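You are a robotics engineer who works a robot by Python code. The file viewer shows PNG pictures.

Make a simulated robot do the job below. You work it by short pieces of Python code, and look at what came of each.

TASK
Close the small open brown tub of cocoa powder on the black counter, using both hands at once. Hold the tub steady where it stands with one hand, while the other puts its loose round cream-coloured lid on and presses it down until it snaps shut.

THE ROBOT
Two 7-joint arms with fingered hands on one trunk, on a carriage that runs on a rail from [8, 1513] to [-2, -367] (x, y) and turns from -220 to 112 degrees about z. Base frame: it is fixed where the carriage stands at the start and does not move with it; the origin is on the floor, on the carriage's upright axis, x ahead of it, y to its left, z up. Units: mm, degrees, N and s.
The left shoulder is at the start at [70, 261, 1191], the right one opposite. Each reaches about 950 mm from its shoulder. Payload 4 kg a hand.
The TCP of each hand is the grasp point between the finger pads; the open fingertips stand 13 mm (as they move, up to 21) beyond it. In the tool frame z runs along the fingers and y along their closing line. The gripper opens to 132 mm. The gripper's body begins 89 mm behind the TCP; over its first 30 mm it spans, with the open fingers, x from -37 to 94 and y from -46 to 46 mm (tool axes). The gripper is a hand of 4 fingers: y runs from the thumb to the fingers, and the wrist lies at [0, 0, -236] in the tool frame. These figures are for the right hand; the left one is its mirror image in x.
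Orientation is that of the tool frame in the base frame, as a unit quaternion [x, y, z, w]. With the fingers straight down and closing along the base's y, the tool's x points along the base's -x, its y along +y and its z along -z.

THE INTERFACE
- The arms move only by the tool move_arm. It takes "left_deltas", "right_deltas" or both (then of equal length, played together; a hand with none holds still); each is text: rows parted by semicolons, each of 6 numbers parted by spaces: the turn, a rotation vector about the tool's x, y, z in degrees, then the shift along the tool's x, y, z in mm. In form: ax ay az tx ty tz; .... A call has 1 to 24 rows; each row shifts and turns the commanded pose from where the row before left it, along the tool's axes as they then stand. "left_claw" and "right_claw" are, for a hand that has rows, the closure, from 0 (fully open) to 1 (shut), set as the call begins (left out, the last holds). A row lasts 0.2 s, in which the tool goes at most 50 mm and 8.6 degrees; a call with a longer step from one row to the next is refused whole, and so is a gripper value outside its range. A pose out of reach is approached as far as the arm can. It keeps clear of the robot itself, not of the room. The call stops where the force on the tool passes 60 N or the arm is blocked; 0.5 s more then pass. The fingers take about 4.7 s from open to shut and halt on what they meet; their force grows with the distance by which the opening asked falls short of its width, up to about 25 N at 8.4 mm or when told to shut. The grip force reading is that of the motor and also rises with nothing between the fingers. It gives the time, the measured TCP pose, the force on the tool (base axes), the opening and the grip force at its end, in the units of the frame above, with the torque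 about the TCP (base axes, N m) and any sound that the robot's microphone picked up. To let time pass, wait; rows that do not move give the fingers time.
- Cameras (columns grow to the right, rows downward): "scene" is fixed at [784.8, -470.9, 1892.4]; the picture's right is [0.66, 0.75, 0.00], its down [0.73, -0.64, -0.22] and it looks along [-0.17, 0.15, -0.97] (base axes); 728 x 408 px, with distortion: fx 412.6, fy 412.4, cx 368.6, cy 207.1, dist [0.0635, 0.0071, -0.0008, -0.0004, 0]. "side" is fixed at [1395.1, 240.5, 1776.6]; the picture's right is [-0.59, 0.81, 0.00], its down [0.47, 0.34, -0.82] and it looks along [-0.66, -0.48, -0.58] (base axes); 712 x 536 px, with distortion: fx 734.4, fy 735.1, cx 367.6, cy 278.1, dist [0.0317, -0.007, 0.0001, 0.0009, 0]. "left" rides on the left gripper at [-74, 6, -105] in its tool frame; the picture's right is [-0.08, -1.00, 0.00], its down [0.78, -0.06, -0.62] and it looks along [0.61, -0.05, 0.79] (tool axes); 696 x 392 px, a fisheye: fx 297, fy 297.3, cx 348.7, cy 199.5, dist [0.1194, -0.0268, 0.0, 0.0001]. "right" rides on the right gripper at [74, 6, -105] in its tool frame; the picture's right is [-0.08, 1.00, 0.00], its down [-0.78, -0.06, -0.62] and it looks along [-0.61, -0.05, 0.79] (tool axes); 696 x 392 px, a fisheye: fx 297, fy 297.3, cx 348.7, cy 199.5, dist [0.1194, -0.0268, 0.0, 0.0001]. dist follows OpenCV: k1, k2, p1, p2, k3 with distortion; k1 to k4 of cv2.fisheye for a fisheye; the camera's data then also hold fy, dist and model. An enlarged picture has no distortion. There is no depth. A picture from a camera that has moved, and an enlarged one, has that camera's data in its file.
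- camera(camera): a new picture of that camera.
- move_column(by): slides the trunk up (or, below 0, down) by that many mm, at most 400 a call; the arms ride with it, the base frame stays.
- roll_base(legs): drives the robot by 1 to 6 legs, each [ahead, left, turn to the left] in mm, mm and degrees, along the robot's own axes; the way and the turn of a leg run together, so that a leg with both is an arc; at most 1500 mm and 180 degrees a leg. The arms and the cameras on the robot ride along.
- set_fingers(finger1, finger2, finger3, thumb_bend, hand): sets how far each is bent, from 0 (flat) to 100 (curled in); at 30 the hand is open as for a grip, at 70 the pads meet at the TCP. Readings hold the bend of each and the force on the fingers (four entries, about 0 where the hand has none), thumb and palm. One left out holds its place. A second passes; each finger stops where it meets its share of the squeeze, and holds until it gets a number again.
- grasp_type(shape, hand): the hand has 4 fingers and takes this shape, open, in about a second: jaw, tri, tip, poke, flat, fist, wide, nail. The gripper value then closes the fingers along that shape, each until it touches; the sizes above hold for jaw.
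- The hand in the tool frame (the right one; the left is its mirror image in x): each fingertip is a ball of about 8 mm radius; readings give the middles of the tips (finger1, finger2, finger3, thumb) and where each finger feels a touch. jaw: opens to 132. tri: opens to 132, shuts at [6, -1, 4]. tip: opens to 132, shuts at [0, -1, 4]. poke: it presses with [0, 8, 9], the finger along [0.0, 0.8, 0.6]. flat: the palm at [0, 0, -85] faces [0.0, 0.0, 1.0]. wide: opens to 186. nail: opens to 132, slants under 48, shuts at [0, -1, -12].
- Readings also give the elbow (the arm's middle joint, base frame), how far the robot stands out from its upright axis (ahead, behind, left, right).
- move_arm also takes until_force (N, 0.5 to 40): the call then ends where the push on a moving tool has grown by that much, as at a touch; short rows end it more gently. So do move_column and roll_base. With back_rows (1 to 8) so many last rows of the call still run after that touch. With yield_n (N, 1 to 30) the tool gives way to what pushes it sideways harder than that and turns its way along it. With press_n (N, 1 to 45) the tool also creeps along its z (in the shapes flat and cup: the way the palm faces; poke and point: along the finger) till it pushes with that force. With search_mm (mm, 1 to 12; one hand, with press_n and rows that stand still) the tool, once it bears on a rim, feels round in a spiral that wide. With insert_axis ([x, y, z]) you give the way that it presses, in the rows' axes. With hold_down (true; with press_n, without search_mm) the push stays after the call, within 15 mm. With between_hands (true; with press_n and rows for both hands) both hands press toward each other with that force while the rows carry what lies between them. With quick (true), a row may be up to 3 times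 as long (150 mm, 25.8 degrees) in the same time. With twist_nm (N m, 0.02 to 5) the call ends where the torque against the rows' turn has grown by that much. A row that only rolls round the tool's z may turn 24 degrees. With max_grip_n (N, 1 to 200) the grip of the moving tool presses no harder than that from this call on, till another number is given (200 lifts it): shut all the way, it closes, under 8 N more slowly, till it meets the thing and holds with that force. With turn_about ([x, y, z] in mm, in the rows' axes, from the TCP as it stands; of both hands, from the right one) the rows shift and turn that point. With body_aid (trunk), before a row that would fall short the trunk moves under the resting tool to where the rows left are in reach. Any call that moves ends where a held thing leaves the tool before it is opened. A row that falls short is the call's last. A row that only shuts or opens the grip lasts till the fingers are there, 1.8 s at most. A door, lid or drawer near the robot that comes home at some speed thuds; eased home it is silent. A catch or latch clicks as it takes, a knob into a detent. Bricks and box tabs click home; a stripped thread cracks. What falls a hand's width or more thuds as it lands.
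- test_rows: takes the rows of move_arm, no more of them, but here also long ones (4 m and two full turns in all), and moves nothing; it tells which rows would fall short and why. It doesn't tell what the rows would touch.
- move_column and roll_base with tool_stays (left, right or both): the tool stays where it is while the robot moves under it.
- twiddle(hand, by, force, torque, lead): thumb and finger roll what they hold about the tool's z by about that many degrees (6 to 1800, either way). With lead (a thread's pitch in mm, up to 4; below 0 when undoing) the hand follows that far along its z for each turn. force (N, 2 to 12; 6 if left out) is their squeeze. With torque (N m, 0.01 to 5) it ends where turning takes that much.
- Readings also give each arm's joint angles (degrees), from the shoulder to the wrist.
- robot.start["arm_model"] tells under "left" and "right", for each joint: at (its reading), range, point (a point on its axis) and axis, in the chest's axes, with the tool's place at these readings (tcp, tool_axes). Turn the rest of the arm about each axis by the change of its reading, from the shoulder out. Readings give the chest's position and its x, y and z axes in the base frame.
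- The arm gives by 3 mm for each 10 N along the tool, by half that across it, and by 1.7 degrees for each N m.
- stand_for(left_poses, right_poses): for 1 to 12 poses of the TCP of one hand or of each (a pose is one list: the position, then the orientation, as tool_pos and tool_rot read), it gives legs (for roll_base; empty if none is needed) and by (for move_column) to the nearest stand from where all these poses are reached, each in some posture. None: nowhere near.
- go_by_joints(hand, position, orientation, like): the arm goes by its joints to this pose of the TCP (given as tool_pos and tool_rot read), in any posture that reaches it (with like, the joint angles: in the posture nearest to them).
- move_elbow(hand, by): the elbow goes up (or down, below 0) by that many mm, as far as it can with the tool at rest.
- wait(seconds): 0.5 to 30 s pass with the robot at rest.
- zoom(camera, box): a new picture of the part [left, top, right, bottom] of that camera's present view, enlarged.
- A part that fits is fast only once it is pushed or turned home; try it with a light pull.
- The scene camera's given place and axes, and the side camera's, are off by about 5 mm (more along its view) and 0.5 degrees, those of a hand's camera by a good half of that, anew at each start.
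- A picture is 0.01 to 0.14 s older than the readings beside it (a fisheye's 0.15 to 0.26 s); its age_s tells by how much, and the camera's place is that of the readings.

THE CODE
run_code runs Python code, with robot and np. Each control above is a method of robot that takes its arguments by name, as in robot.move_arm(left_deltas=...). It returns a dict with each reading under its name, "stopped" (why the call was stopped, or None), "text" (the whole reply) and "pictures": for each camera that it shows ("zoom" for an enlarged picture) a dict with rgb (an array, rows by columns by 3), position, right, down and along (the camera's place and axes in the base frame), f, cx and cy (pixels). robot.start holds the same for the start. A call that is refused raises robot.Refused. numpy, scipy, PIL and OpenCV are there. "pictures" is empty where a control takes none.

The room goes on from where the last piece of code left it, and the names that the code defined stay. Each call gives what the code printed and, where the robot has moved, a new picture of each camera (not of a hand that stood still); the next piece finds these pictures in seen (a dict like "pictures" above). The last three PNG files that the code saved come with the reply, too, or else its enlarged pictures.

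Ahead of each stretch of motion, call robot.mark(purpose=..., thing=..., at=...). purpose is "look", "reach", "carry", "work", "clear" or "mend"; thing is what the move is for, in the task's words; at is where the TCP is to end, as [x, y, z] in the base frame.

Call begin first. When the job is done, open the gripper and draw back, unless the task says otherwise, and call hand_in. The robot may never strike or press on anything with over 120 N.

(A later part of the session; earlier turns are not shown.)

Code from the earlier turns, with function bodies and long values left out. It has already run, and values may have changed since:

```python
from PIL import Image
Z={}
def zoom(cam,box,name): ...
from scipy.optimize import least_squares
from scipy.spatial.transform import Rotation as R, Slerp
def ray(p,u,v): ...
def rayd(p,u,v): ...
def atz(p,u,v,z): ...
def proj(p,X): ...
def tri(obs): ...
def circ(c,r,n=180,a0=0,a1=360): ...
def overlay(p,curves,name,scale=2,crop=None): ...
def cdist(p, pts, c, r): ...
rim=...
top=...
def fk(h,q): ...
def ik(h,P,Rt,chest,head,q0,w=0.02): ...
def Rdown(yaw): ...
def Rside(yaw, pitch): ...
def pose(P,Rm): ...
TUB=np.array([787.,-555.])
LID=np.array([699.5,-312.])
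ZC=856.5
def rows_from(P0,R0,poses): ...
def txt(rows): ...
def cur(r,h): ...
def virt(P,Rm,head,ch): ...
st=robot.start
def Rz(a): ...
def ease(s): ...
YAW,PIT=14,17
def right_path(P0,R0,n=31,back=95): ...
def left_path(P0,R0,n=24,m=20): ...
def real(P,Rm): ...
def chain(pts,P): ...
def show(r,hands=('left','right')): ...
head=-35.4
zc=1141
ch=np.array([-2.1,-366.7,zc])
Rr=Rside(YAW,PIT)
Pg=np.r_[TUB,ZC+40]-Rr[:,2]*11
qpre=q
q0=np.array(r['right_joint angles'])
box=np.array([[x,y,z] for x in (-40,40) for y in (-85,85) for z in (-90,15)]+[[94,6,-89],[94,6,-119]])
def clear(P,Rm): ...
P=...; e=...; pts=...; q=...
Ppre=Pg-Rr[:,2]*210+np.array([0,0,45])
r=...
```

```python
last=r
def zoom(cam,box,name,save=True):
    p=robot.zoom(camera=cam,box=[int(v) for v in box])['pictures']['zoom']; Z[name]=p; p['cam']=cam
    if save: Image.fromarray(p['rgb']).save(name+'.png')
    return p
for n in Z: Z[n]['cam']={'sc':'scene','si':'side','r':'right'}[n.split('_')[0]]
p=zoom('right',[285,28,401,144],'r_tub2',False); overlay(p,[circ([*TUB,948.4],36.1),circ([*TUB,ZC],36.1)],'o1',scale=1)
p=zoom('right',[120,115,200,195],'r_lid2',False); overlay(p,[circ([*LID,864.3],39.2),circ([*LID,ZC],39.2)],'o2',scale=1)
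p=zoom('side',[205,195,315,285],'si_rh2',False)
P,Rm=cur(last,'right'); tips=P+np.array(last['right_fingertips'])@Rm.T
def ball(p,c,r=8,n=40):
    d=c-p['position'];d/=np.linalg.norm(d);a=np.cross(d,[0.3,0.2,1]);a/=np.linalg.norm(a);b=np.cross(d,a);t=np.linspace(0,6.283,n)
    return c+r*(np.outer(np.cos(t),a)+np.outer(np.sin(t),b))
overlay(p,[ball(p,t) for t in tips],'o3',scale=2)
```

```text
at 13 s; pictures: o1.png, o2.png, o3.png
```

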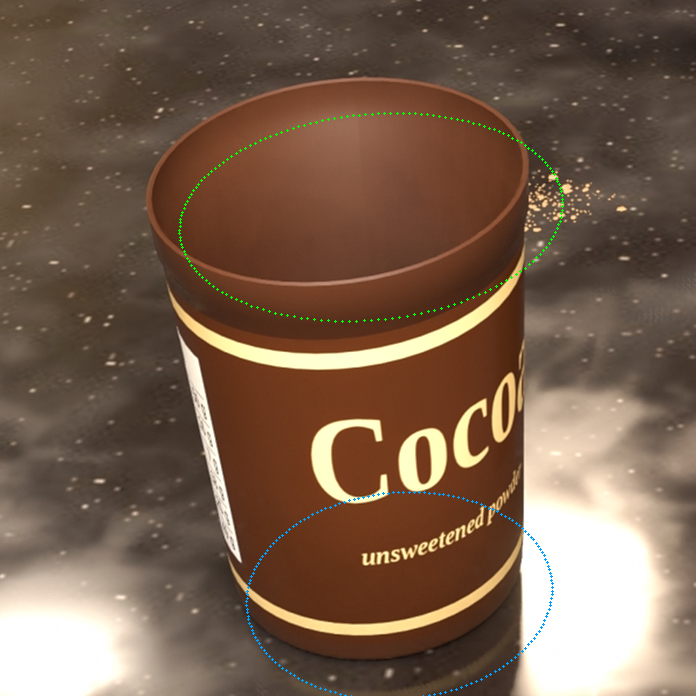

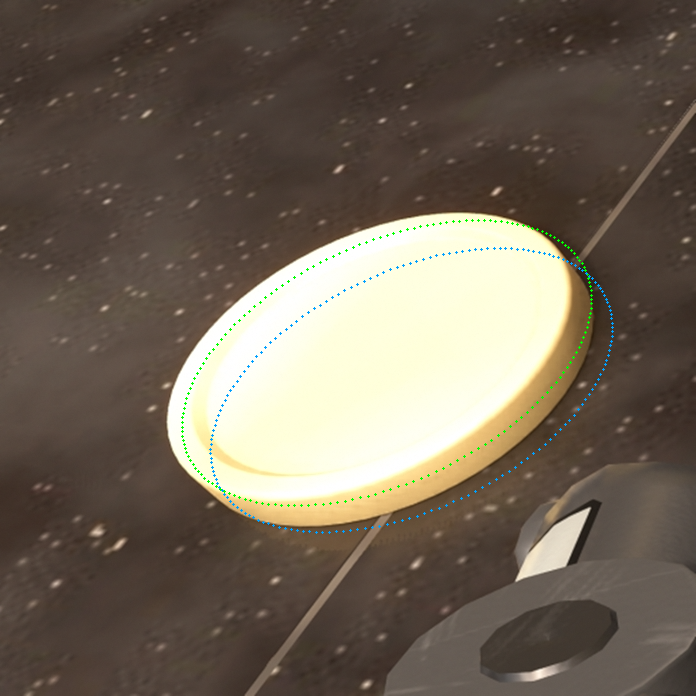

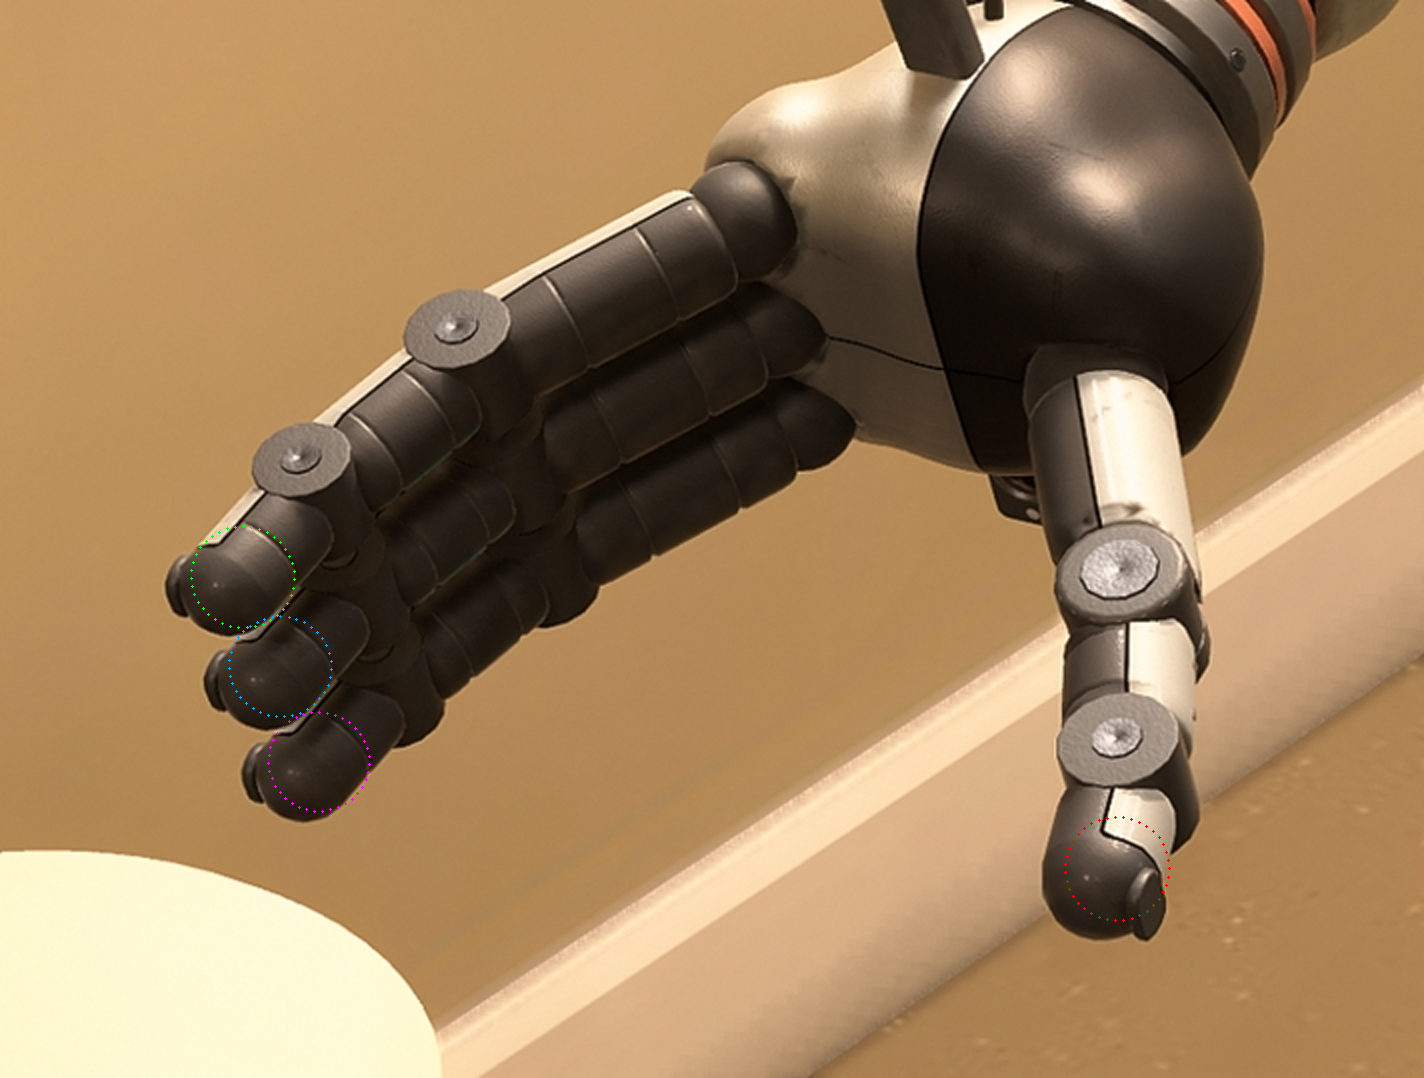

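```python
PL,RL=cur(last,'left'); tipsL=PL+np.array(last['left_fingertips'])@RL.T
p=zoom('scene',[195,220,305,315],'sc_rh2',False); overlay(p,[ball(p,t) for t in tips],'o1',scale=2); print(proj(p,tips)*2+.5)
p=zoom('side',[312,185,422,275],'si_lh2',False); overlay(p,[ball(p,t) for t in tipsL],'o2',scale=2); print(proj(p,tipsL)*2+.5)
p=zoom('left',[520,60,696,190],'l_rh2',False); overlay(p,[ball(p,t) for t in tips],'o3',scale=2); print(proj(p,tips)*2+.5)
print(proj(Z['si_rh2'],tips)*2+.5)
```

```text
[[605.85 712.  ]
 [610.22 695.45]
 [617.14 679.  ]
 [987.43 193.55]]
[[1003.07  893.2 ]
 [1099.01  821.  ]
 [1194.77  749.54]
 [ 253.95  476.91]]
[[1128.21 1035.53]
 [1005.09 1050.81]
 [ 900.88 1062.02]
 [ 445.55 1147.33]]
[[ 242.74  576.79]
 [ 280.1   666.25]
 [ 318.72  761.35]
 [1117.06  868.22]]
at 13 s; pictures: o1.png, o2.png, o3.png
```

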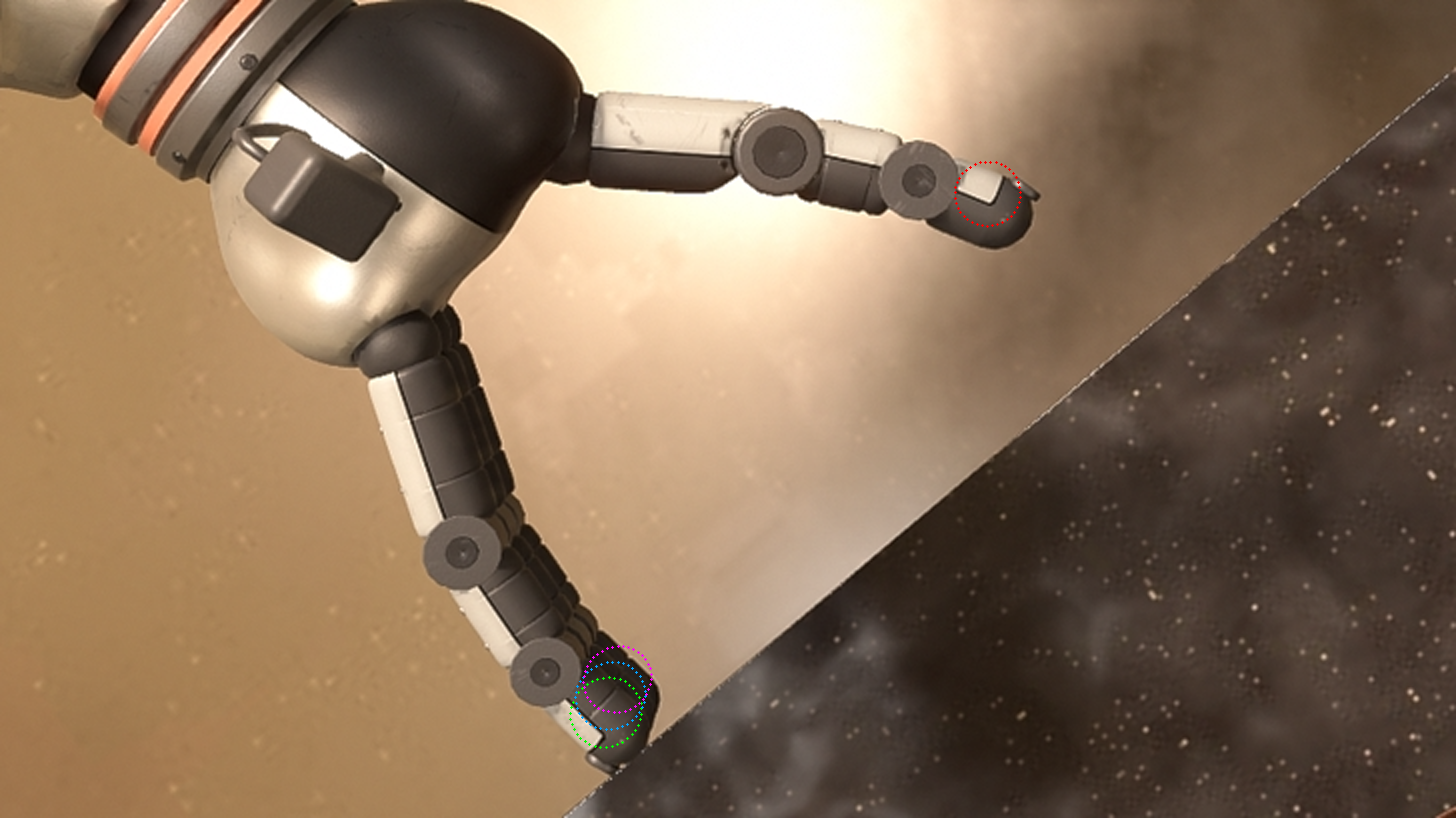

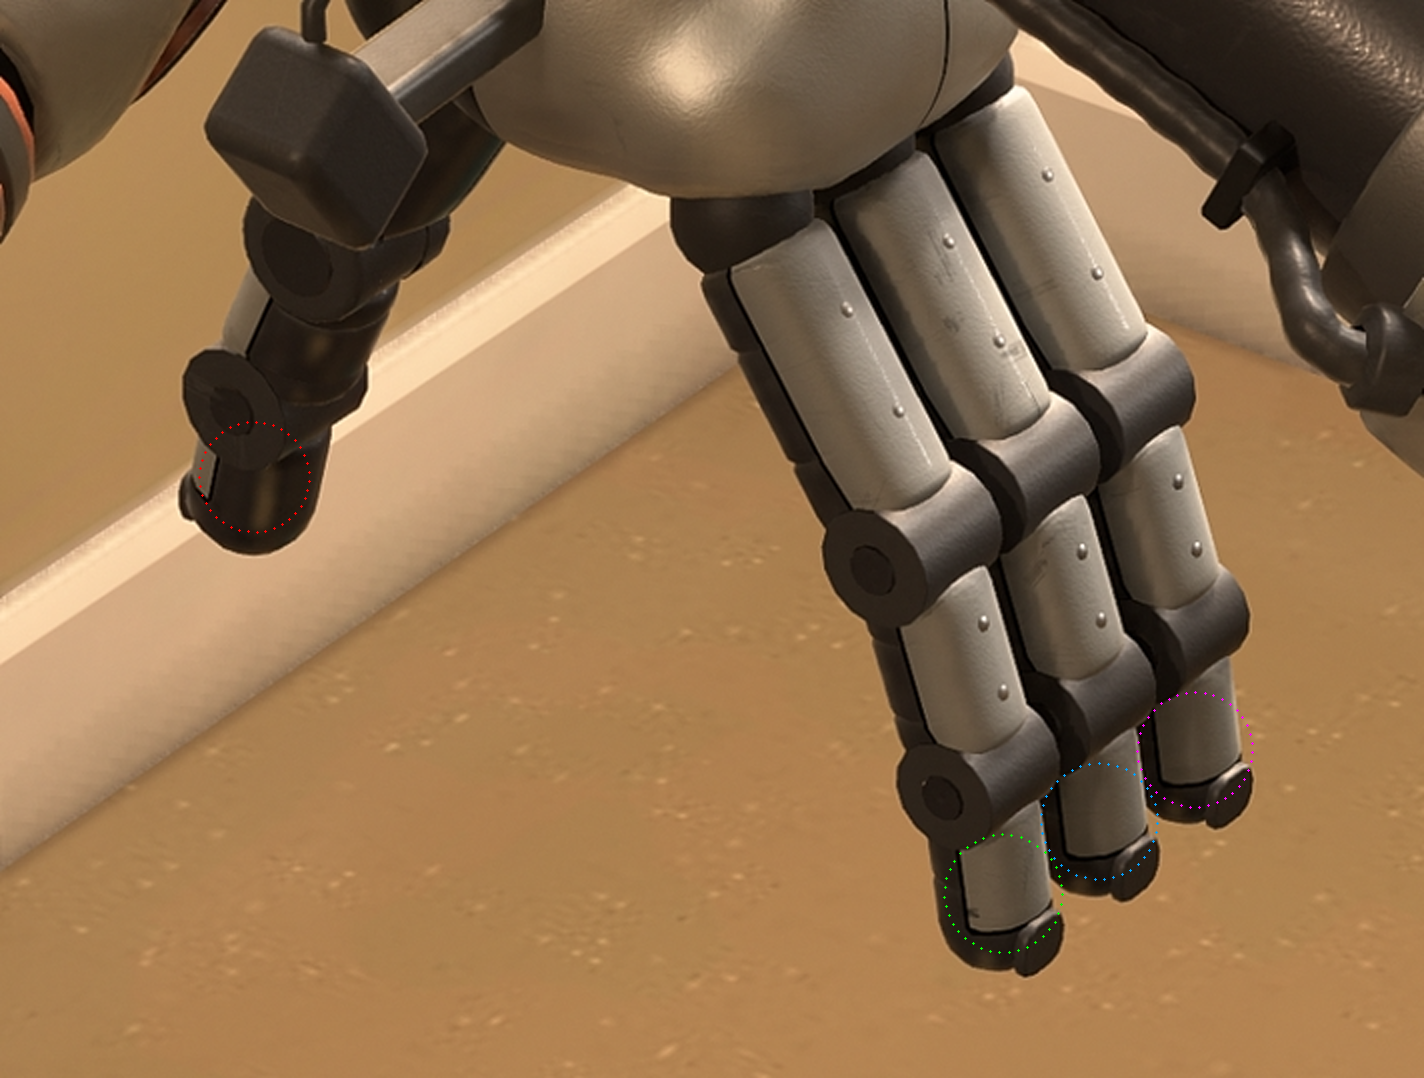

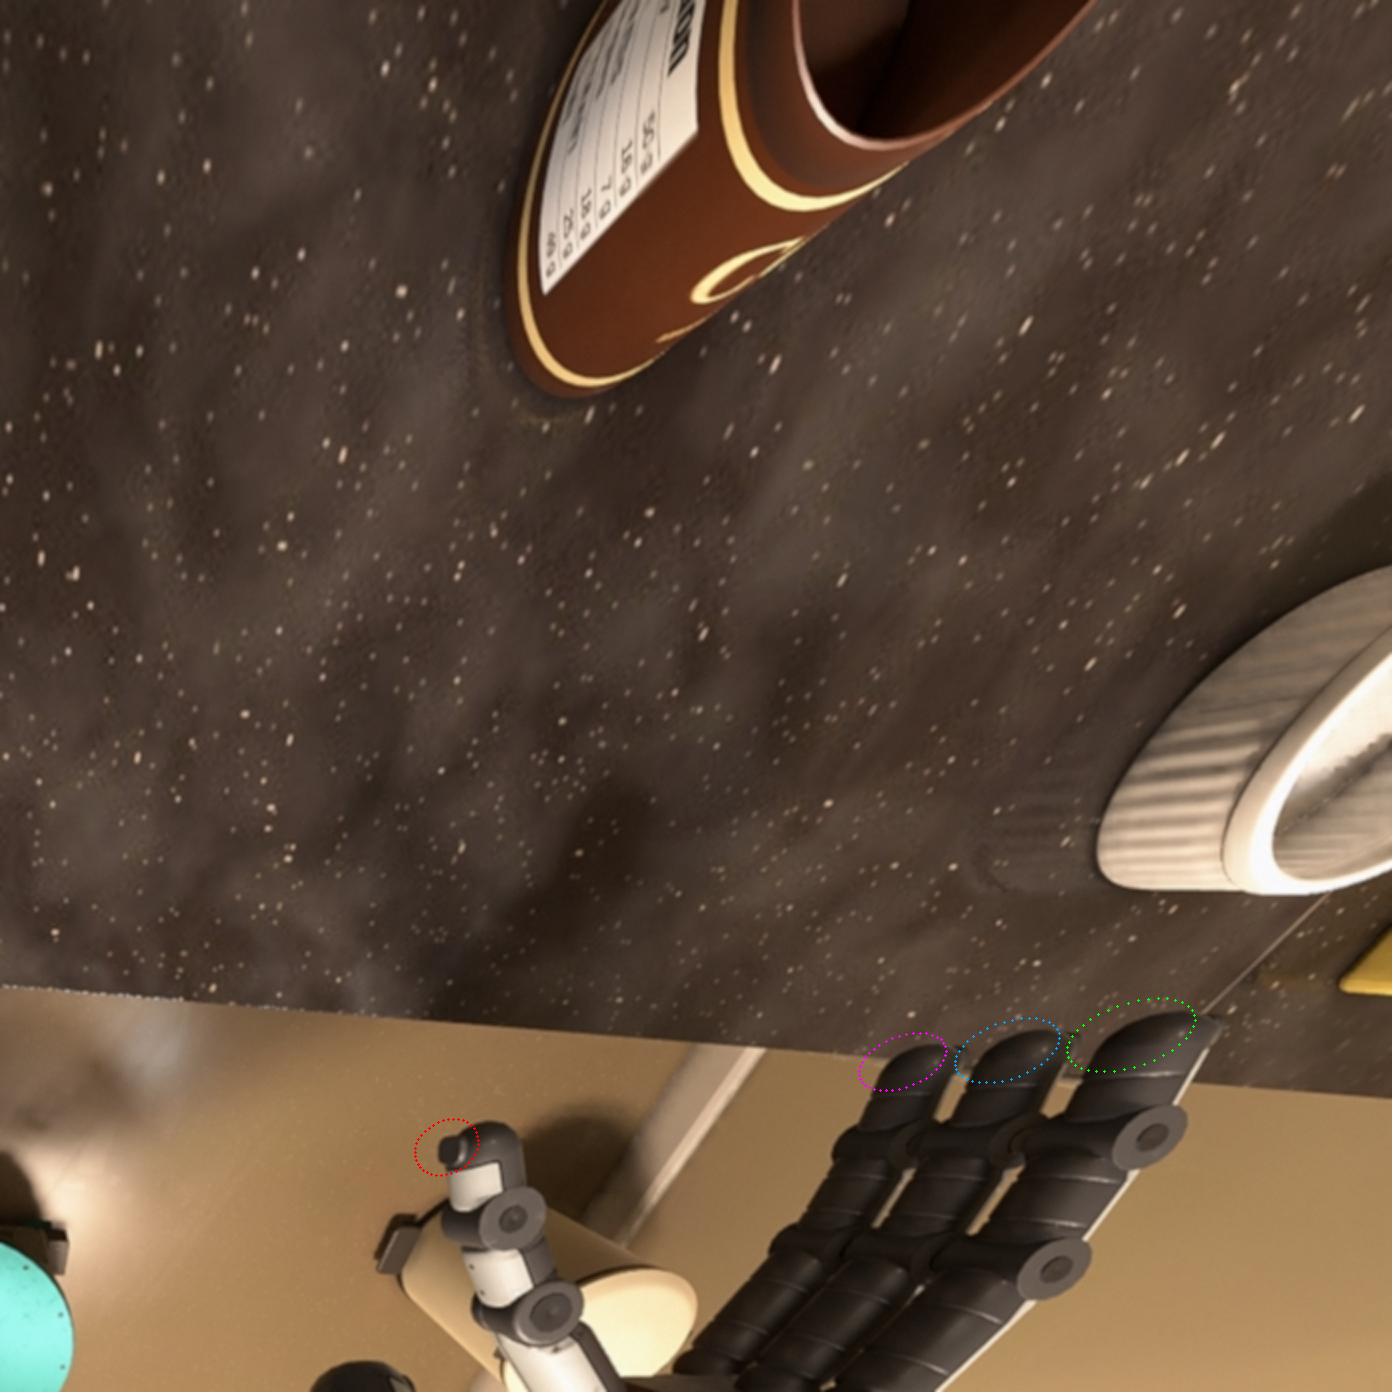

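```python
ims=[]
for cam,bx,nm,tp in (('right',[150,155,230,235],'r_th',tips),('right',[490,90,570,170],'r_f1',tips),('left',[135,100,215,180],'l_f1',tipsL),('left',[478,165,558,245],'l_th',tipsL)):
    p=zoom(cam,bx,nm,False); overlay(p,[ball(p,t,8 if i<3 else 9.2,80) for i,t in enumerate(tp)],'/tmp/t',scale=1); ims.append(np.array(Image.open('/tmp/t.png'))); print(nm,proj(p,tp).round(1).tolist(),p['f'])
Image.fromarray(np.vstack([np.hstack(ims[:2]),np.hstack(ims[2:])])).save('own.png')
```

```text
r_th [[2845.0, -199.4], [2738.3, 151.1], [2639.6, 445.5], [364.4, 304.8]] 2074.4
r_f1 [[214.6, 332.6], [122.3, 635.9], [36.9, 890.6], [-1931.5, 768.9]] 1794.7
l_f1 [[390.5, 281.9], [489.6, 595.7], [584.3, 855.5], [2638.3, 740.2]] 1870.1
l_th [[-2190.1, -229.5], [-2083.6, 107.8], [-1981.8, 387.0], [226.0, 263.1]] 2010.1
at 13 s; pictures: t.png, own.png
```

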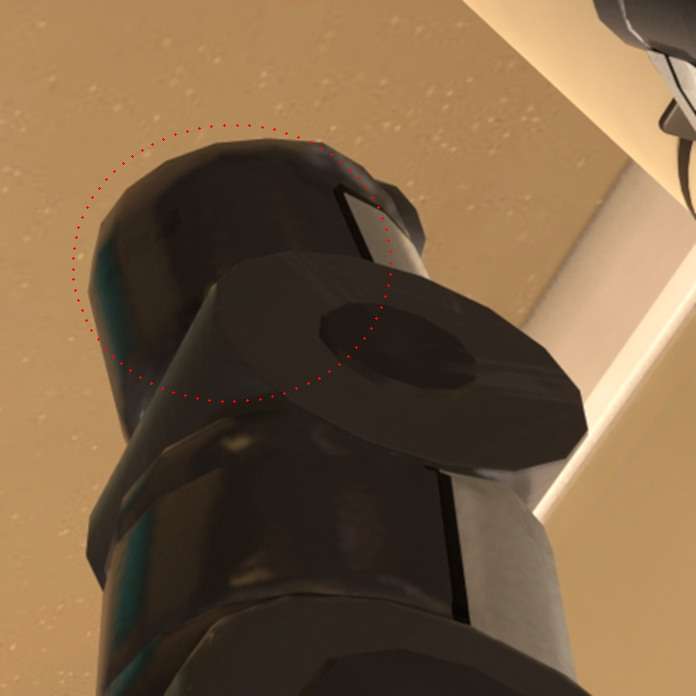

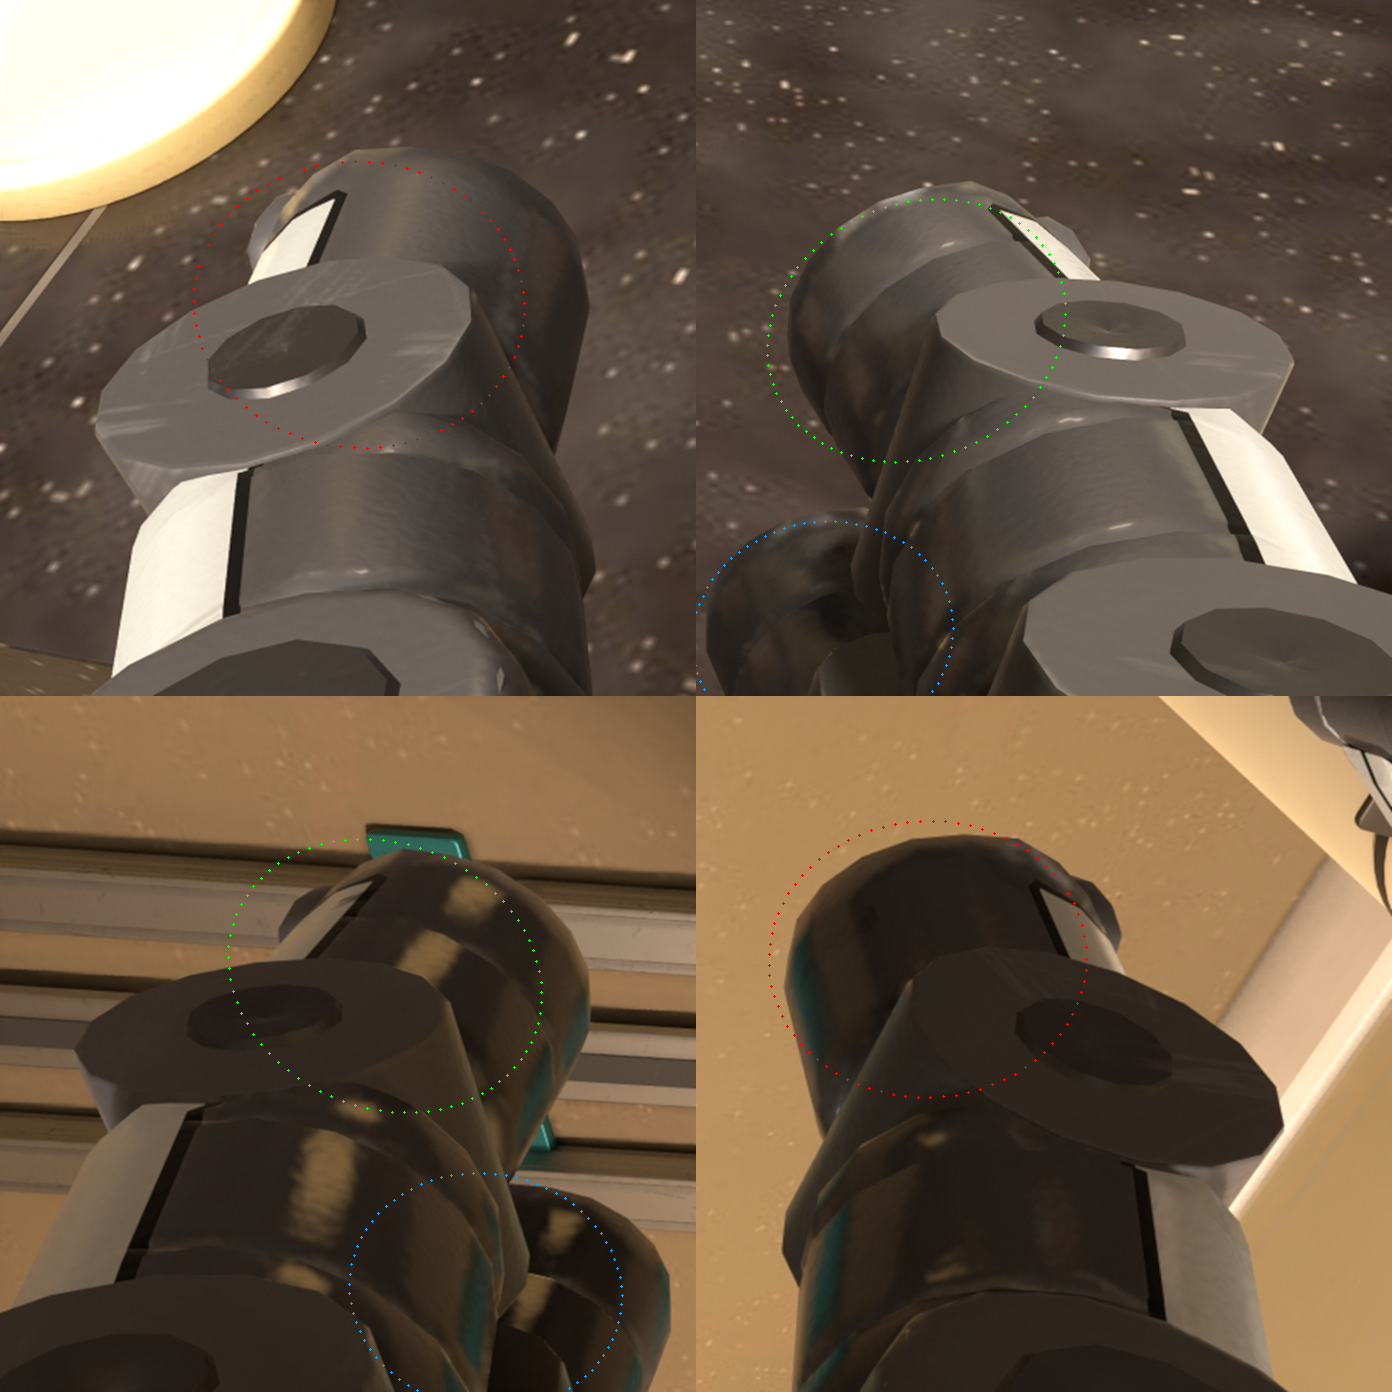

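```python
CAMS=['scene','side','right','left']
POS={'R0':cur(st,'right'),'R1':cur(last,'right'),'L1':cur(last,'left')}
PK={'r_tub':'R0','r_lid':'R0','r_tub2':'R1','r_lid2':'R1','r_th':'R1','r_f1':'R1','l_rh2':'L1','l_f1':'L1','l_th':'L1'}
h2=lambda u,v:((u-.5)/2,(v-.5)/2)
HF={'f1':[23,73.8,4.7],'f2':[0,73.8,4.7],'f3':[-23,73.8,4.7],'th':[0,-76,4.1],'fP':[34,58,-42],'fD':[33,70,-12],'tP':[13,-58,-42],'tD':[12,-72,-12]}
HO=[]
def addh(n,k,d,two=True):
    for f,uv in d.items(): HO.append((n,k,f,h2(*uv) if two else uv))
addh('si_rh2','R1',dict(fP=(455,327),fD=(300,457),tP=(1120,568),tD=(1115,737),f1=(236,583),f2=(270,679),f3=(308,771),th=(1099,884)))
addh('sc_rh2','R1',dict(fP=(461,552),fD=(545,672),tP=(778,151),tD=(918,180),f1=(616,730),th=(994,212)))
addh('l_rh2','R1',dict(fP=(1057,1269),fD=(1153,1137),tP=(551,1311),tD=(513,1217),f1=(1153,1050),f2=(1026,1064),f3=(920,1074),th=(487,1154)))
addh('si_lh2','L1',dict(fP=(871,571),fD=(940,798),tP=(296,258),tD=(231,411),f1=(997,910),f2=(1099,838),f3=(1194,766),th=(256,492)))
addh('r_th','R1',dict(tD=(286,347),th=(424,293)),False);addh('r_f1','R1',dict(fD=(416,324),fP=(596,660),f1=(238,317)),False)
addh('l_f1','L1',dict(fD=(264,317),f1=(436,293)),False);addh('l_th','L1',dict(tD=(400,344),th=(243,277)),False)
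WO=[('r_tub','lb',(450,178)),('r_tub','lt',(417,342)),('r_tub2','lb',(241,564)),('r_tub2','lt',(197,357)),('l_rh2','lb',h2(545,293)),('l_rh2','lt',h2(697,131))]
CO=[(n,'rim',v) for n,v in rim.items()]+[(n,'top',v) for n,v in top.items()]+[('si_lid','bot',[(345,380)]),('r_lid','bot',[(355,208)]),
 ('r_tub2','rim',[(146,203),(529,163),(365,78),(312,286)]),('r_lid2','top',[(167,420),(460,212),(300,261)]),('r_lid2','bot',[(305,527),(593,322),(480,471)])]
def build():
    V={}
    for c in CAMS: V['c'+c]=np.zeros(6)
    for k in POS: V['p'+k]=np.zeros(6)
    for f in HF: V['h'+f]=np.array(HF[f],float)
    for w in set(o[1] for o in WO): V['w'+w]=tri([(Z[n],*uv) for n,k,uv in WO if k==w])[0]
    V['tub']=np.array([787,-555,948.4,36.1]);V['lid']=np.array([699.5,-312,864.3,39.2,8])
    return V
def fixpose(V,k):
    P,Rm=POS[k];d=V['p'+k];return P+d[:3],R.from_rotvec(np.radians(d[3:])).as_matrix()@Rm
def fixcam(V,p,k=None,cam=None):
    d=V['c'+(cam or p['cam'])];A=np.stack([p['right'],p['down'],p['along']],1);C=p['position']+A@d[:3];A=A@R.from_rotvec(np.radians(d[3:])).as_matrix()
    if k:
        e=V['p'+k];Q=R.from_rotvec(np.radians(e[3:])).as_matrix();C=POS[k][0]+e[:3]+Q@(C-POS[k][0]);A=Q@A
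    q=dict(p);q.update(position=C,right=A[:,0],down=A[:,1],along=A[:,2]);return q
def rres(p,uv,X):
    d=ray(p,*uv);a=np.cross(d,p['right']);a/=np.linalg.norm(a);b=np.cross(d,a);v=X-p['position'];return np.array([v@a,v@b])
def resid(V):
    o=[];cc={n:fixcam(V,Z[n],PK.get(n)) for n in set([a[0] for a in HO+WO+CO])}
    for n,k,f,uv in HO:
        P,Rm=fixpose(V,k);X=P+Rm@(V['h'+f]*[1 if k[0]=='R' else -1,1,1]);o+=list(rres(cc[n],uv,X)/(0.25 if f[1] in 'PD' else .5))
    for n,w,uv in WO: o+=list(rres(cc[n],uv,V['w'+w])/.3)
    for n,w,pts in CO:
        c=V['tub'] if w=='rim' else V['lid'];z=c[2]-(c[4] if w=='bot' else 0)
        o+=[(np.linalg.norm(atz(cc[n],u,v,z)[:2]-c[:2])-c[3])/.3 for u,v in pts]
    for k in V:
        if k.startswith('ws'): o.append((V[k][2]-(V['lid'][2]-V['lid'][4]))/.3)
    for c in CAMS: o+=list(V['c'+c]/(np.array([3,3,5,.3,.3,.3])*(1 if c in('scene','side') else .6)))
    for k in POS: o+=list(V['p'+k]/[.6,.6,.6,.08,.08,.08])
    for f in ('f1','f2','f3','th'): o+=list((V['h'+f]-HF[f])/.25)
    return np.array(o)
def solve():
    V=build();ks=list(V);ix=np.cumsum([0]+[len(V[k]) for k in ks]);x0=np.concatenate([V[k] for k in ks])
    un=lambda x:{k:(x0+x)[ix[i]:ix[i+1]] for i,k in enumerate(ks)}
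    s=least_squares(lambda x:resid(un(x)),np.zeros(len(x0)),loss='soft_l1',f_scale=2,max_nfev=40)
    sd=np.sqrt(np.diag(np.linalg.inv(s.jac.T@s.jac)));V=un(s.x)
    for i,k in enumerate(ks):
        if k[0] not in 'hw': print(k,V[k],'+-',sd[ix[i]:ix[i+1]])
    print('rms',np.sqrt((s.fun**2).mean()),'max',abs(s.fun).max());return V
V=solve()
```

```text
cscene [-4.21 -4.12 -0.61  0.01  0.06 -0.25] +- [2.74 2.76 1.98 0.16 0.16 0.15]
cside [ 5.91  2.08  2.01  0.19 -0.21 -0.11] +- [3.   2.07 2.71 0.09 0.13 0.12]
cright [-2.48  0.9  -1.79 -0.25  0.02  0.09] +- [0.46 0.33 0.44 0.09 0.12 0.12]
cleft [-1.92 -1.04  0.12  0.15 -0.29 -0.17] +- [0.53 0.38 0.5  0.12 0.14 0.11]
pR0 [ 0.73  0.3  -0.21 -0.05  0.03  0.56] +- [0.65 0.6  0.57 0.08 0.08 0.17]
pR1 [-0.1  -2.03  0.14  0.53  0.2  -0.59] +- [0.49 0.96 0.51 0.17 0.12 0.15]
pL1 [-0.26  0.71  0.11  0.04 -0.03 -0.04] +- [0.5  0.65 0.5  0.08 0.08 0.08]
tub [ 785.42 -551.89  953.99   36.01] +- [0.7  0.99 0.59 0.12]
lid [ 697.63 -311.12  869.58   39.08    7.45] +- [0.77 0.85 0.77 0.15 0.33]
rms 2.119512635782922 max 12.068517336533223
at 13 s; pictures: none, as the robot has not moved
```

```python
def report(V):
    cc={n:fixcam(V,Z[n],PK.get(n)) for n in set([a[0] for a in HO+WO+CO])}
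    for n in cc:
        o=[]
        for m,k,f,uv in HO:
            if m==n:
                P,Rm=fixpose(V,k);X=P+Rm@(V['h'+f]*[1 if k[0]=='R' else -1,1,1]);o.append((f,rres(cc[n],uv,X).round(1).tolist()))
        for m,w,uv in WO:
            if m==n:o.append((w,rres(cc[n],uv,V['w'+w]).round(1).tolist()))
        for m,w,pts in CO:
            if m==n:
                c=V['tub'] if w=='rim' else V['lid'];z=c[2]-(c[4] if w=='bot' else 0)
                o.append((w,np.round([(np.linalg.norm(atz(cc[n],u,v,z)[:2]-c[:2])-c[3]) for u,v in pts],1).tolist()))
        print(n,o)
report(V)
for n,k in PK.items():
    P,Rm=POS[k];p=Z[n];print(n,Rm.T@(p['position']-P),np.round(Rm.T@p['along'],4).tolist(),np.round(Rm.T@p['right'],4).tolist())
rr_=robot.camera(camera='right'); print({k:v for k,v in rr_.items() if k not in('pictures',)})
```

```text
l_th [('tD', [0.1, -0.5]), ('th', [0.4, -0.8])]
r_th [('tD', [0.2, 0.3]), ('th', [0.2, 0.2])]
r_f1 [('fD', [-0.1, 0.2]), ('fP', [-0.3, 0.2]), ('f1', [-0.1, 0.1])]
l_f1 [('fD', [-0.1, 0.1]), ('f1', [0.2, -0.1])]
sc_lid [('top', [0.1, -0.1, 0.1, 0.2, 0.3])]
sc_tub [('rim', [0.5, -0.7, -1.3, 1.2])]
r_tub2 [('lb', [-0.1, -0.1]), ('lt', [0.2, -0.1]), ('rim', [0.8, -1.2, 0.2, 0.0])]
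si_tub [('rim', [-0.3, -0.1, -0.1, -0.0])]
r_tub [('lb', [-0.1, -0.6]), ('lt', [0.1, -0.7]), ('rim', [-0.2, 0.1, 0.5, 0.2])]
l_rh2 [('fP', [0.1, 0.0]), ('fD', [-0.4, -0.2]), ('tP', [0.5, 2.9]), ('tD', [0.2, 3.0]), ('f1', [-1.0, -0.2]), ('f2', [-1.2, 0.3]), ('f3', [-1.2, -0.1]), ('th', [-0.6, 5.1]), ('lb', [0.1, -0.4]), ('lt', [0.1, -0.5])]
r_lid2 [('top', [-0.5, 0.5, -0.6]), ('bot', [0.1, -0.2, -0.0])]
si_rh2 [('fP', [0.2, -0.1]), ('fD', [0.2, -0.2]), ('tP', [-0.3, 0.3]), ('tD', [-0.3, 0.3]), ('f1', [-0.1, 0.6]), ('f2', [-0.3, 0.0]), ('f3', [-0.1, -0.0]), ('th', [-1.0, -0.1])]
r_lid [('top', [-0.3, 0.4, 1.1, -0.3, -0.4]), ('bot', [-0.0])]
sc_rh2 [('fP', [-0.0, 0.5]), ('fD', [-0.3, 0.9]), ('tP', [0.5, -0.2]), ('tD', [0.9, -0.0]), ('f1', [-0.4, 2.2]), ('th', [0.2, -0.0])]
si_lid [('top', [-0.1, -0.2, 0.3, 0.2, -0.1]), ('bot', [0.1])]
si_lh2 [('fP', [0.1, -0.1]), ('fD', [0.0, -0.1]), ('tP', [0.1, -0.0]), ('tD', [0.7, -0.3]), ('f1', [-0.2, 0.0]), ('f2', [-0.4, 0.5]), ('f3', [-0.4, 0.5]), ('th', [0.2, 0.1])]
r_tub [  73.5    3.6 -105.3] [-0.6144, -0.0478, 0.7875] [-0.0792, 0.9969, -0.0014]
r_lid [  73.5    3.6 -105.3] [-0.6144, -0.0478, 0.7875] [-0.0792, 0.9969, -0.0014]
r_tub2 [  73.18    6.79 -103.85] [-0.616, -0.0474, 0.7864] [-0.0781, 0.997, -0.0011]
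r_lid2 [  73.18    6.79 -103.85] [-0.616, -0.0474, 0.7864] [-0.0781, 0.997, -0.0011]
r_th [  73.18    6.79 -103.85] [-0.616, -0.0474, 0.7864] [-0.0781, 0.997, -0.0011]
r_f1 [  73.18    6.79 -103.85] [-0.616, -0.0474, 0.7864] [-0.0781, 0.997, -0.0011]
l_rh2 [ -74.55    5.39 -103.11] [0.6172, -0.0466, 0.7854] [-0.0767, -0.9971, 0.001]
l_f1 [ -74.55    5.39 -103.11] [0.6172, -0.0466, 0.7854] [-0.0767, -0.9971, 0.001]
l_th [ -74.55    5.39 -103.11] [0.6172, -0.0466, 0.7854] [-0.0767, -0.9971, 0.001]
{'stopped': None, 'text': 'taken', 'taken': ''}
at 13 s; pictures: none, as the robot has not moved
```

```python
_build=build
def build():
    V=_build()
    for c in CAMS: V['i'+c]=np.zeros(3)
    for k in POS: V['n'+k]=np.zeros(6)
    return V
def fixcam(V,p,k=None,cam=None):
    cam=cam or p['cam']
    d=V['c'+cam]+(V['n'+k] if k else 0);A=np.stack([p['right'],p['down'],p['along']],1);C=p['position']+A@d[:3];A=A@R.from_rotvec(np.radians(d[3:])).as_matrix()
    if k:
        e=V['p'+k];Q=R.from_rotvec(np.radians(e[3:])).as_matrix();C=POS[k][0]+e[:3]+Q@(C-POS[k][0]);A=Q@A
    i=V['i'+cam]/100
    q=dict(p);q.update(position=C,right=A[:,0],down=A[:,1],along=A[:,2],f=p['f']*(1+i[0]),cx=p['cx']+i[1]*p['f'],cy=p['cy']+i[2]*p['f']);return q
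_resid=resid
def resid(V):
    return np.concatenate([_resid(V)]+[V['i'+c]/[.7,.5,.5] for c in CAMS]+[V['n'+k]/[1.1,1.1,1.1,.1,.1,.1] for k in POS])
V=solve(); report(V)
```

```text
cscene [-5.14 -4.91 -1.49  0.15 -0.37 -0.29] +- [3.26 3.06 4.06 0.23 0.26 0.14]
cside [ 3.59  2.09  1.09 -0.03 -0.1  -0.22] +- [2.79 2.2  4.42 0.21 0.21 0.11]
cright [-2.7   0.66 -1.6  -0.15 -0.38  0.02] +- [1.11 0.96 1.21 0.14 0.2  0.13]
cleft [ 1.52 -0.5  -2.47  0.25  0.07 -0.13] +- [1.27 1.03 1.45 0.16 0.14 0.13]
pR0 [ 0.21 -0.13 -0.03 -0.06  0.02  0.08] +- [0.6  0.59 0.58 0.08 0.08 0.09]
pR1 [ 0.43 -0.74  0.01  0.48  0.13 -0.32] +- [0.55 0.67 0.51 0.18 0.1  0.15]
pL1 [-0.38  0.79  0.03 -0.01 -0.05 -0.03] +- [0.55 0.66 0.51 0.07 0.08 0.08]
tub [ 785.94 -550.81  953.81   35.96] +- [0.81 0.77 0.65 0.13]
lid [ 697.82 -310.13  869.74   38.96    7.94] +- [0.86 0.87 0.89 0.16 0.34]
iscene [ 0.43 -0.95 -0.32] +- [0.48 0.47 0.37]
iside [ 0.02 -0.02  0.36] +- [0.39 0.35 0.37]
iright [ 0.27 -1.59 -0.28] +- [0.29 0.36 0.29]
ileft [2.11 4.46 0.24] +- [0.95 0.83 0.4 ]
nR0 [-0.37  0.53  0.53  0.02 -0.   -0.21] +- [1.05 1.02 1.04 0.09 0.09 0.14]
nR1 [-0.45 -0.28 -0.77 -0.07 -0.09  0.22] +- [0.97 0.88 1.01 0.1  0.1  0.14]
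nL1 [ 0.54 -0.19 -0.31  0.07  0.02 -0.04] +- [1.03 0.96 1.07 0.1  0.09 0.09]
rms 1.4335221088739094 max 8.911715510106458
l_th [('tD', [-0.0, -0.2]), ('th', [0.6, -1.4])]
r_th [('tD', [0.3, 0.1]), ('th', [0.5, -0.1])]
r_f1 [('fD', [-0.2, 0.1]), ('fP', [-0.2, 0.1]), ('f1', [-0.2, 0.0])]
l_f1 [('fD', [-0.0, 0.2]), ('f1', [0.4, -0.3])]
sc_lid [('top', [0.0, -0.1, 0.0, 0.0, 0.3])]
sc_tub [('rim', [0.4, -0.7, -0.5, 0.3])]
r_tub2 [('lb', [-0.1, 0.1]), ('lt', [0.1, -0.3]), ('rim', [0.2, -0.5, 0.1, -0.1])]
si_tub [('rim', [-0.2, -0.1, -0.1, 0.0])]
r_tub [('lb', [-0.4, -0.6]), ('lt', [0.2, -0.6]), ('rim', [-0.1, 0.3, 0.5, 0.2])]
l_rh2 [('fP', [0.0, -0.1]), ('fD', [-0.3, 0.1]), ('tP', [0.5, 0.5]), ('tD', [0.3, 0.9]), ('f1', [-0.7, 0.3]), ('f2', [-1.1, -0.0]), ('f3', [-1.2, -1.3]), ('th', [-0.6, 2.9]), ('lb', [-0.1, -1.4]), ('lt', [0.3, -0.2])]
r_lid2 [('top', [0.1, 0.5, -0.5]), ('bot', [0.2, 0.1, 0.0])]
si_rh2 [('fP', [0.1, -0.1]), ('fD', [0.1, -0.1]), ('tP', [-0.1, 0.2]), ('tD', [-0.3, 0.1]), ('f1', [-0.1, 0.7]), ('f2', [-0.2, 0.1]), ('f3', [0.1, 0.1]), ('th', [-0.8, -0.3])]
r_lid [('top', [-0.4, 0.2, 0.7, -0.6, -0.8]), ('bot', [-0.4])]
sc_rh2 [('fP', [-0.1, 0.2]), ('fD', [-0.3, 0.6]), ('tP', [0.4, -0.2]), ('tD', [0.6, -0.0]), ('f1', [-0.3, 2.0]), ('th', [0.1, 0.1])]
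si_lid [('top', [0.0, -0.0, 0.2, 0.1, -0.1]), ('bot', [0.1])]
si_lh2 [('fP', [0.0, -0.1]), ('fD', [0.1, -0.1]), ('tP', [0.0, -0.0]), ('tD', [0.6, -0.1]), ('f1', [-0.2, 0.0]), ('f2', [-0.4, 0.5]), ('f3', [-0.5, 0.6]), ('th', [0.1, 0.1])]
at 13 s; pictures: none, as the robot has not moved
```

```python
PSIG=[3,3,3,.5,.5,.5]; ISIG=[.3,.1,.1]
def resid(V):
    o=[];cc={n:fixcam(V,Z[n],PK.get(n)) for n in set([a[0] for a in HO+WO+CO])}
    for n,k,f,uv in HO:
        P,Rm=fixpose(V,k);X=P+Rm@(V['h'+f]*[1 if k[0]=='R' else -1,1,1]);o+=list(rres(cc[n],uv,X)/(0.25 if f[1] in 'PD' else .6))
    for n,w,uv in WO: o+=list(rres(cc[n],uv,V['w'+w])/.3)
    for n,w,pts in CO:
        c=V['tub'] if w=='rim' else V['lid'];z=c[2]-(c[4] if w=='bot' else 0)
        o+=[(np.linalg.norm(atz(cc[n],u,v,z)[:2]-c[:2])-c[3])/.3 for u,v in pts]
    for c in CAMS: o+=list(V['c'+c]/(np.array([3,3,5,.3,.3,.3])*(1 if c in('scene','side') else .6)))+list(V['i'+c]/ISIG)
    for k in POS: o+=list(V['p'+k]/PSIG)+list(V['n'+k]/[1.1,1.1,1.1,.1,.1,.1])
    for f in ('f1','f2','f3','th'): o+=list((V['h'+f]-HF[f])/.25)
    return np.array(o)
V=solve(); report(V)
```

```text
cscene [-5.03 -1.92 -2.13  0.16  0.13 -0.08] +- [3.12 2.59 3.17 0.17 0.18 0.19]
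cside [ 1.55  2.    0.36  0.15 -0.   -0.15] +- [2.71 2.47 3.82 0.12 0.14 0.18]
cright [-2.39  1.18 -1.23 -0.05  0.04 -0.01] +- [1.12 1.   1.17 0.16 0.14 0.13]
cleft [-1.36 -0.89 -1.02  0.04 -0.11 -0.09] +- [1.08 1.03 1.27 0.16 0.16 0.14]
pR0 [ 3.74 -0.64  0.15  0.29  0.13  0.36] +- [2.37 2.46 2.15 0.27 0.24 0.28]
pR1 [-0.34 -1.47 -0.42  0.76  0.78 -1.08] +- [1.84 1.96 1.82 0.21 0.22 0.21]
pL1 [ 1.01  2.26  0.76  0.37 -0.05 -0.37] +- [1.79 1.87 1.78 0.2  0.23 0.22]
tub [ 785.34 -551.72  953.06   35.92] +- [1.87 1.96 1.85 0.13]
lid [ 698.38 -310.06  870.02   39.08    7.5 ] +- [1.92 1.98 1.96 0.17 0.32]
iscene [ 0.14 -0.1  -0.02] +- [0.28 0.11 0.1 ]
iside [ 0.05 -0.01  0.03] +- [0.26 0.1  0.1 ]
iright [-0.55 -0.12 -0.01] +- [0.3  0.12 0.1 ]
ileft [0.87 0.09 0.01] +- [0.6  0.11 0.1 ]
nR0 [-0.05  0.36  0.25 -0.    0.02 -0.  ] +- [1.08 1.09 1.08 0.1  0.1  0.1 ]
nR1 [-0.73  0.07 -0.42 -0.01 -0.    0.  ] +- [1.05 0.94 1.03 0.1  0.09 0.09]
nL1 [-0.49 -0.33 -0.13  0.01 -0.03 -0.03] +- [1.   0.97 1.04 0.1  0.1  0.09]
rms 1.4886550911807124 max 10.200705697907214
l_th [('tD', [0.1, -0.5]), ('th', [0.3, -0.7])]
r_th [('tD', [0.2, 0.2]), ('th', [0.3, -0.2])]
r_f1 [('fD', [0.0, 0.2]), ('fP', [-0.2, 0.2]), ('f1', [0.1, -0.0])]
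l_f1 [('fD', [-0.0, 0.0]), ('f1', [0.2, 0.1])]
sc_lid [('top', [0.1, -0.2, 0.0, 0.1, 0.2])]
sc_tub [('rim', [0.3, -0.3, -1.1, 1.2])]
r_tub2 [('lb', [-0.3, -0.1]), ('lt', [0.1, -0.1]), ('rim', [0.3, -0.3, -0.0, -0.0])]
si_tub [('rim', [-0.2, 0.0, 0.1, -0.1])]
r_tub [('lb', [-0.3, -0.5]), ('lt', [0.1, -0.7]), ('rim', [-0.4, 0.3, 0.2, 0.0])]
l_rh2 [('fP', [-0.1, -0.1]), ('fD', [-0.4, -0.2]), ('tP', [0.4, 2.3]), ('tD', [0.2, 2.6]), ('f1', [-0.8, -0.1]), ('f2', [-1.0, 0.2]), ('f3', [-0.9, -0.3]), ('th', [-0.7, 4.5]), ('lb', [0.1, -0.4]), ('lt', [0.1, -0.4])]
r_lid2 [('top', [-0.1, 0.5, -0.3]), ('bot', [-0.0, -0.0, -0.0])]
si_rh2 [('fP', [0.2, -0.2]), ('fD', [0.2, -0.1]), ('tP', [-0.4, 0.3]), ('tD', [-0.5, 0.3]), ('f1', [-0.0, 0.7]), ('f2', [-0.4, -0.2]), ('f3', [-0.2, -0.4]), ('th', [-1.0, -0.1])]
r_lid [('top', [-0.1, 0.3, 0.8, -0.4, -0.6]), ('bot', [-0.1])]
sc_rh2 [('fP', [0.0, 0.6]), ('fD', [-0.3, 1.2]), ('tP', [0.5, -0.3]), ('tD', [0.8, -0.1]), ('f1', [-0.4, 2.6]), ('th', [0.3, 0.0])]
si_lid [('top', [-0.2, -0.1, 0.2, 0.0, -0.1]), ('bot', [0.2])]
si_lh2 [('fP', [-0.0, -0.1]), ('fD', [0.1, -0.0]), ('tP', [0.0, -0.1]), ('tD', [0.6, -0.3]), ('f1', [-0.1, -0.0]), ('f2', [-0.3, 0.3]), ('f3', [-0.2, 0.3]), ('th', [0.3, -0.1])]
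at 13 s; pictures: none, as the robot has not moved
```

```python
TUB=np.array([785.5,-550.5]); LID=np.array([698.,-311.]); ZC=862.
def bez(P0,R0,ctrl,R1,n):
    pts=[np.array(P0,float)]+[np.array(c,float) for c in ctrl]; sl=Slerp([0,1],R.from_matrix([R0,R1]))
    def B(s):
        q=pts
        while len(q)>1: q=[(1-s)*a+s*b for a,b in zip(q[:-1],q[1:])]
        return q[0]
    ss=np.linspace(0,1,200);X=np.array([B(s) for s in ss]);L=np.r_[0,np.cumsum(np.linalg.norm(np.diff(X,axis=0),axis=1)+1e-9)];L/=L[-1]
    out=[]
    for i in range(1,n+1):
        u=.75*ease(i/n)+.25*i/n; out.append((B(np.interp(u,L,ss)),sl(min(u,1)).as_matrix()))
    return out
Pg=np.r_[TUB,ZC+41]-Rr[:,2]*11; RD=Rdown(YAW); PLa=np.r_[LID,ZC+21+22]
P0,R0=cur(last,'right'); rr=rows_from(P0,R0,bez(P0,R0,[Pg-Rr[:,2]*130,Pg],Rr,13))
P0,R0=cur(last,'left'); rl=rows_from(P0,R0,bez(P0,R0,[np.r_[LID,1040],PLa],RD,13))
t=robot.test_rows(left_deltas=txt(rl),right_deltas=txt(rr))['text']; print(t)
if t.startswith('every'):
    robot.mark(purpose='reach',thing='lid',at=[float(v) for v in PLa])
    r=last=robot.move_arm(left_deltas=txt(rl),right_deltas=txt(rr),left_claw=0.25,right_claw=0.22); show(r); print(Pg,PLa)
```

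```text
every row is in reach
left fingertips at the last pose, as now bent (base frame): [[702.0, -234.0, 899.0], [680.0, -239.0, 900.0], [657.0, -245.0, 900.0], [716.0, -385.0, 900.0]]
right fingertips at the last pose, as now bent (base frame): [[805.0, -621.0, 926.0], [799.0, -623.0, 904.0], [792.0, -624.0, 882.0], [762.0, -478.0, 905.0]]
t 16.4 stopped None base [-3.2, -368.0, -35.4] chest [-2.0, -365.0, 1140.6]
left [ 697.7 -311.3  904.4] z-axis [0.0015, 0.0042, -1.0] F [-0.4, 0.7, 0.0] T [0.01, 0.01, 0.0] w 97.8 g 0.0 ff [0.0, 0.0, 0.1, 0.1, 0.1, 0.1] 
   q [90.9, 67.6, -91.0, 87.8, -89.7, 89.9, -20.7] el [535.7, -21.2, 1143.4] tips [[-23.7, 57.0, 4.5], [-0.8, 56.6, 4.9], [23.2, 57.7, 5.5], [0.2, -58.0, 4.4]]
right [ 773.9 -550.9  906. ] z-axis [0.9253, 0.2387, -0.2946] F [0.2, 0.0, 0.2] T [-0.01, -0.03, 0.02] w 103.1 g 0.0 ff [0.0, 0.0, 0.0, 0.1, 0.1, 0.0] 
   q [83.0, -15.4, -108.0, 35.8, -112.5, 2.7, -57.2] el [258.0, -714.0, 1087.0] tips [[22.8, 58.8, 5.8], [0.2, 58.9, 5.1], [-22.7, 59.0, 6.1], [-0.6, -61.3, 4.0]]
{"left joints allow a turn about the tool's z of": [150.0, -190.0], "right joints allow a turn about the tool's z of": [230.0, -180.0]}
[ 775.29 -553.04  906.22] [ 698. -311.  905.]
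at 16 s; pictures: scene, right, left, side
```

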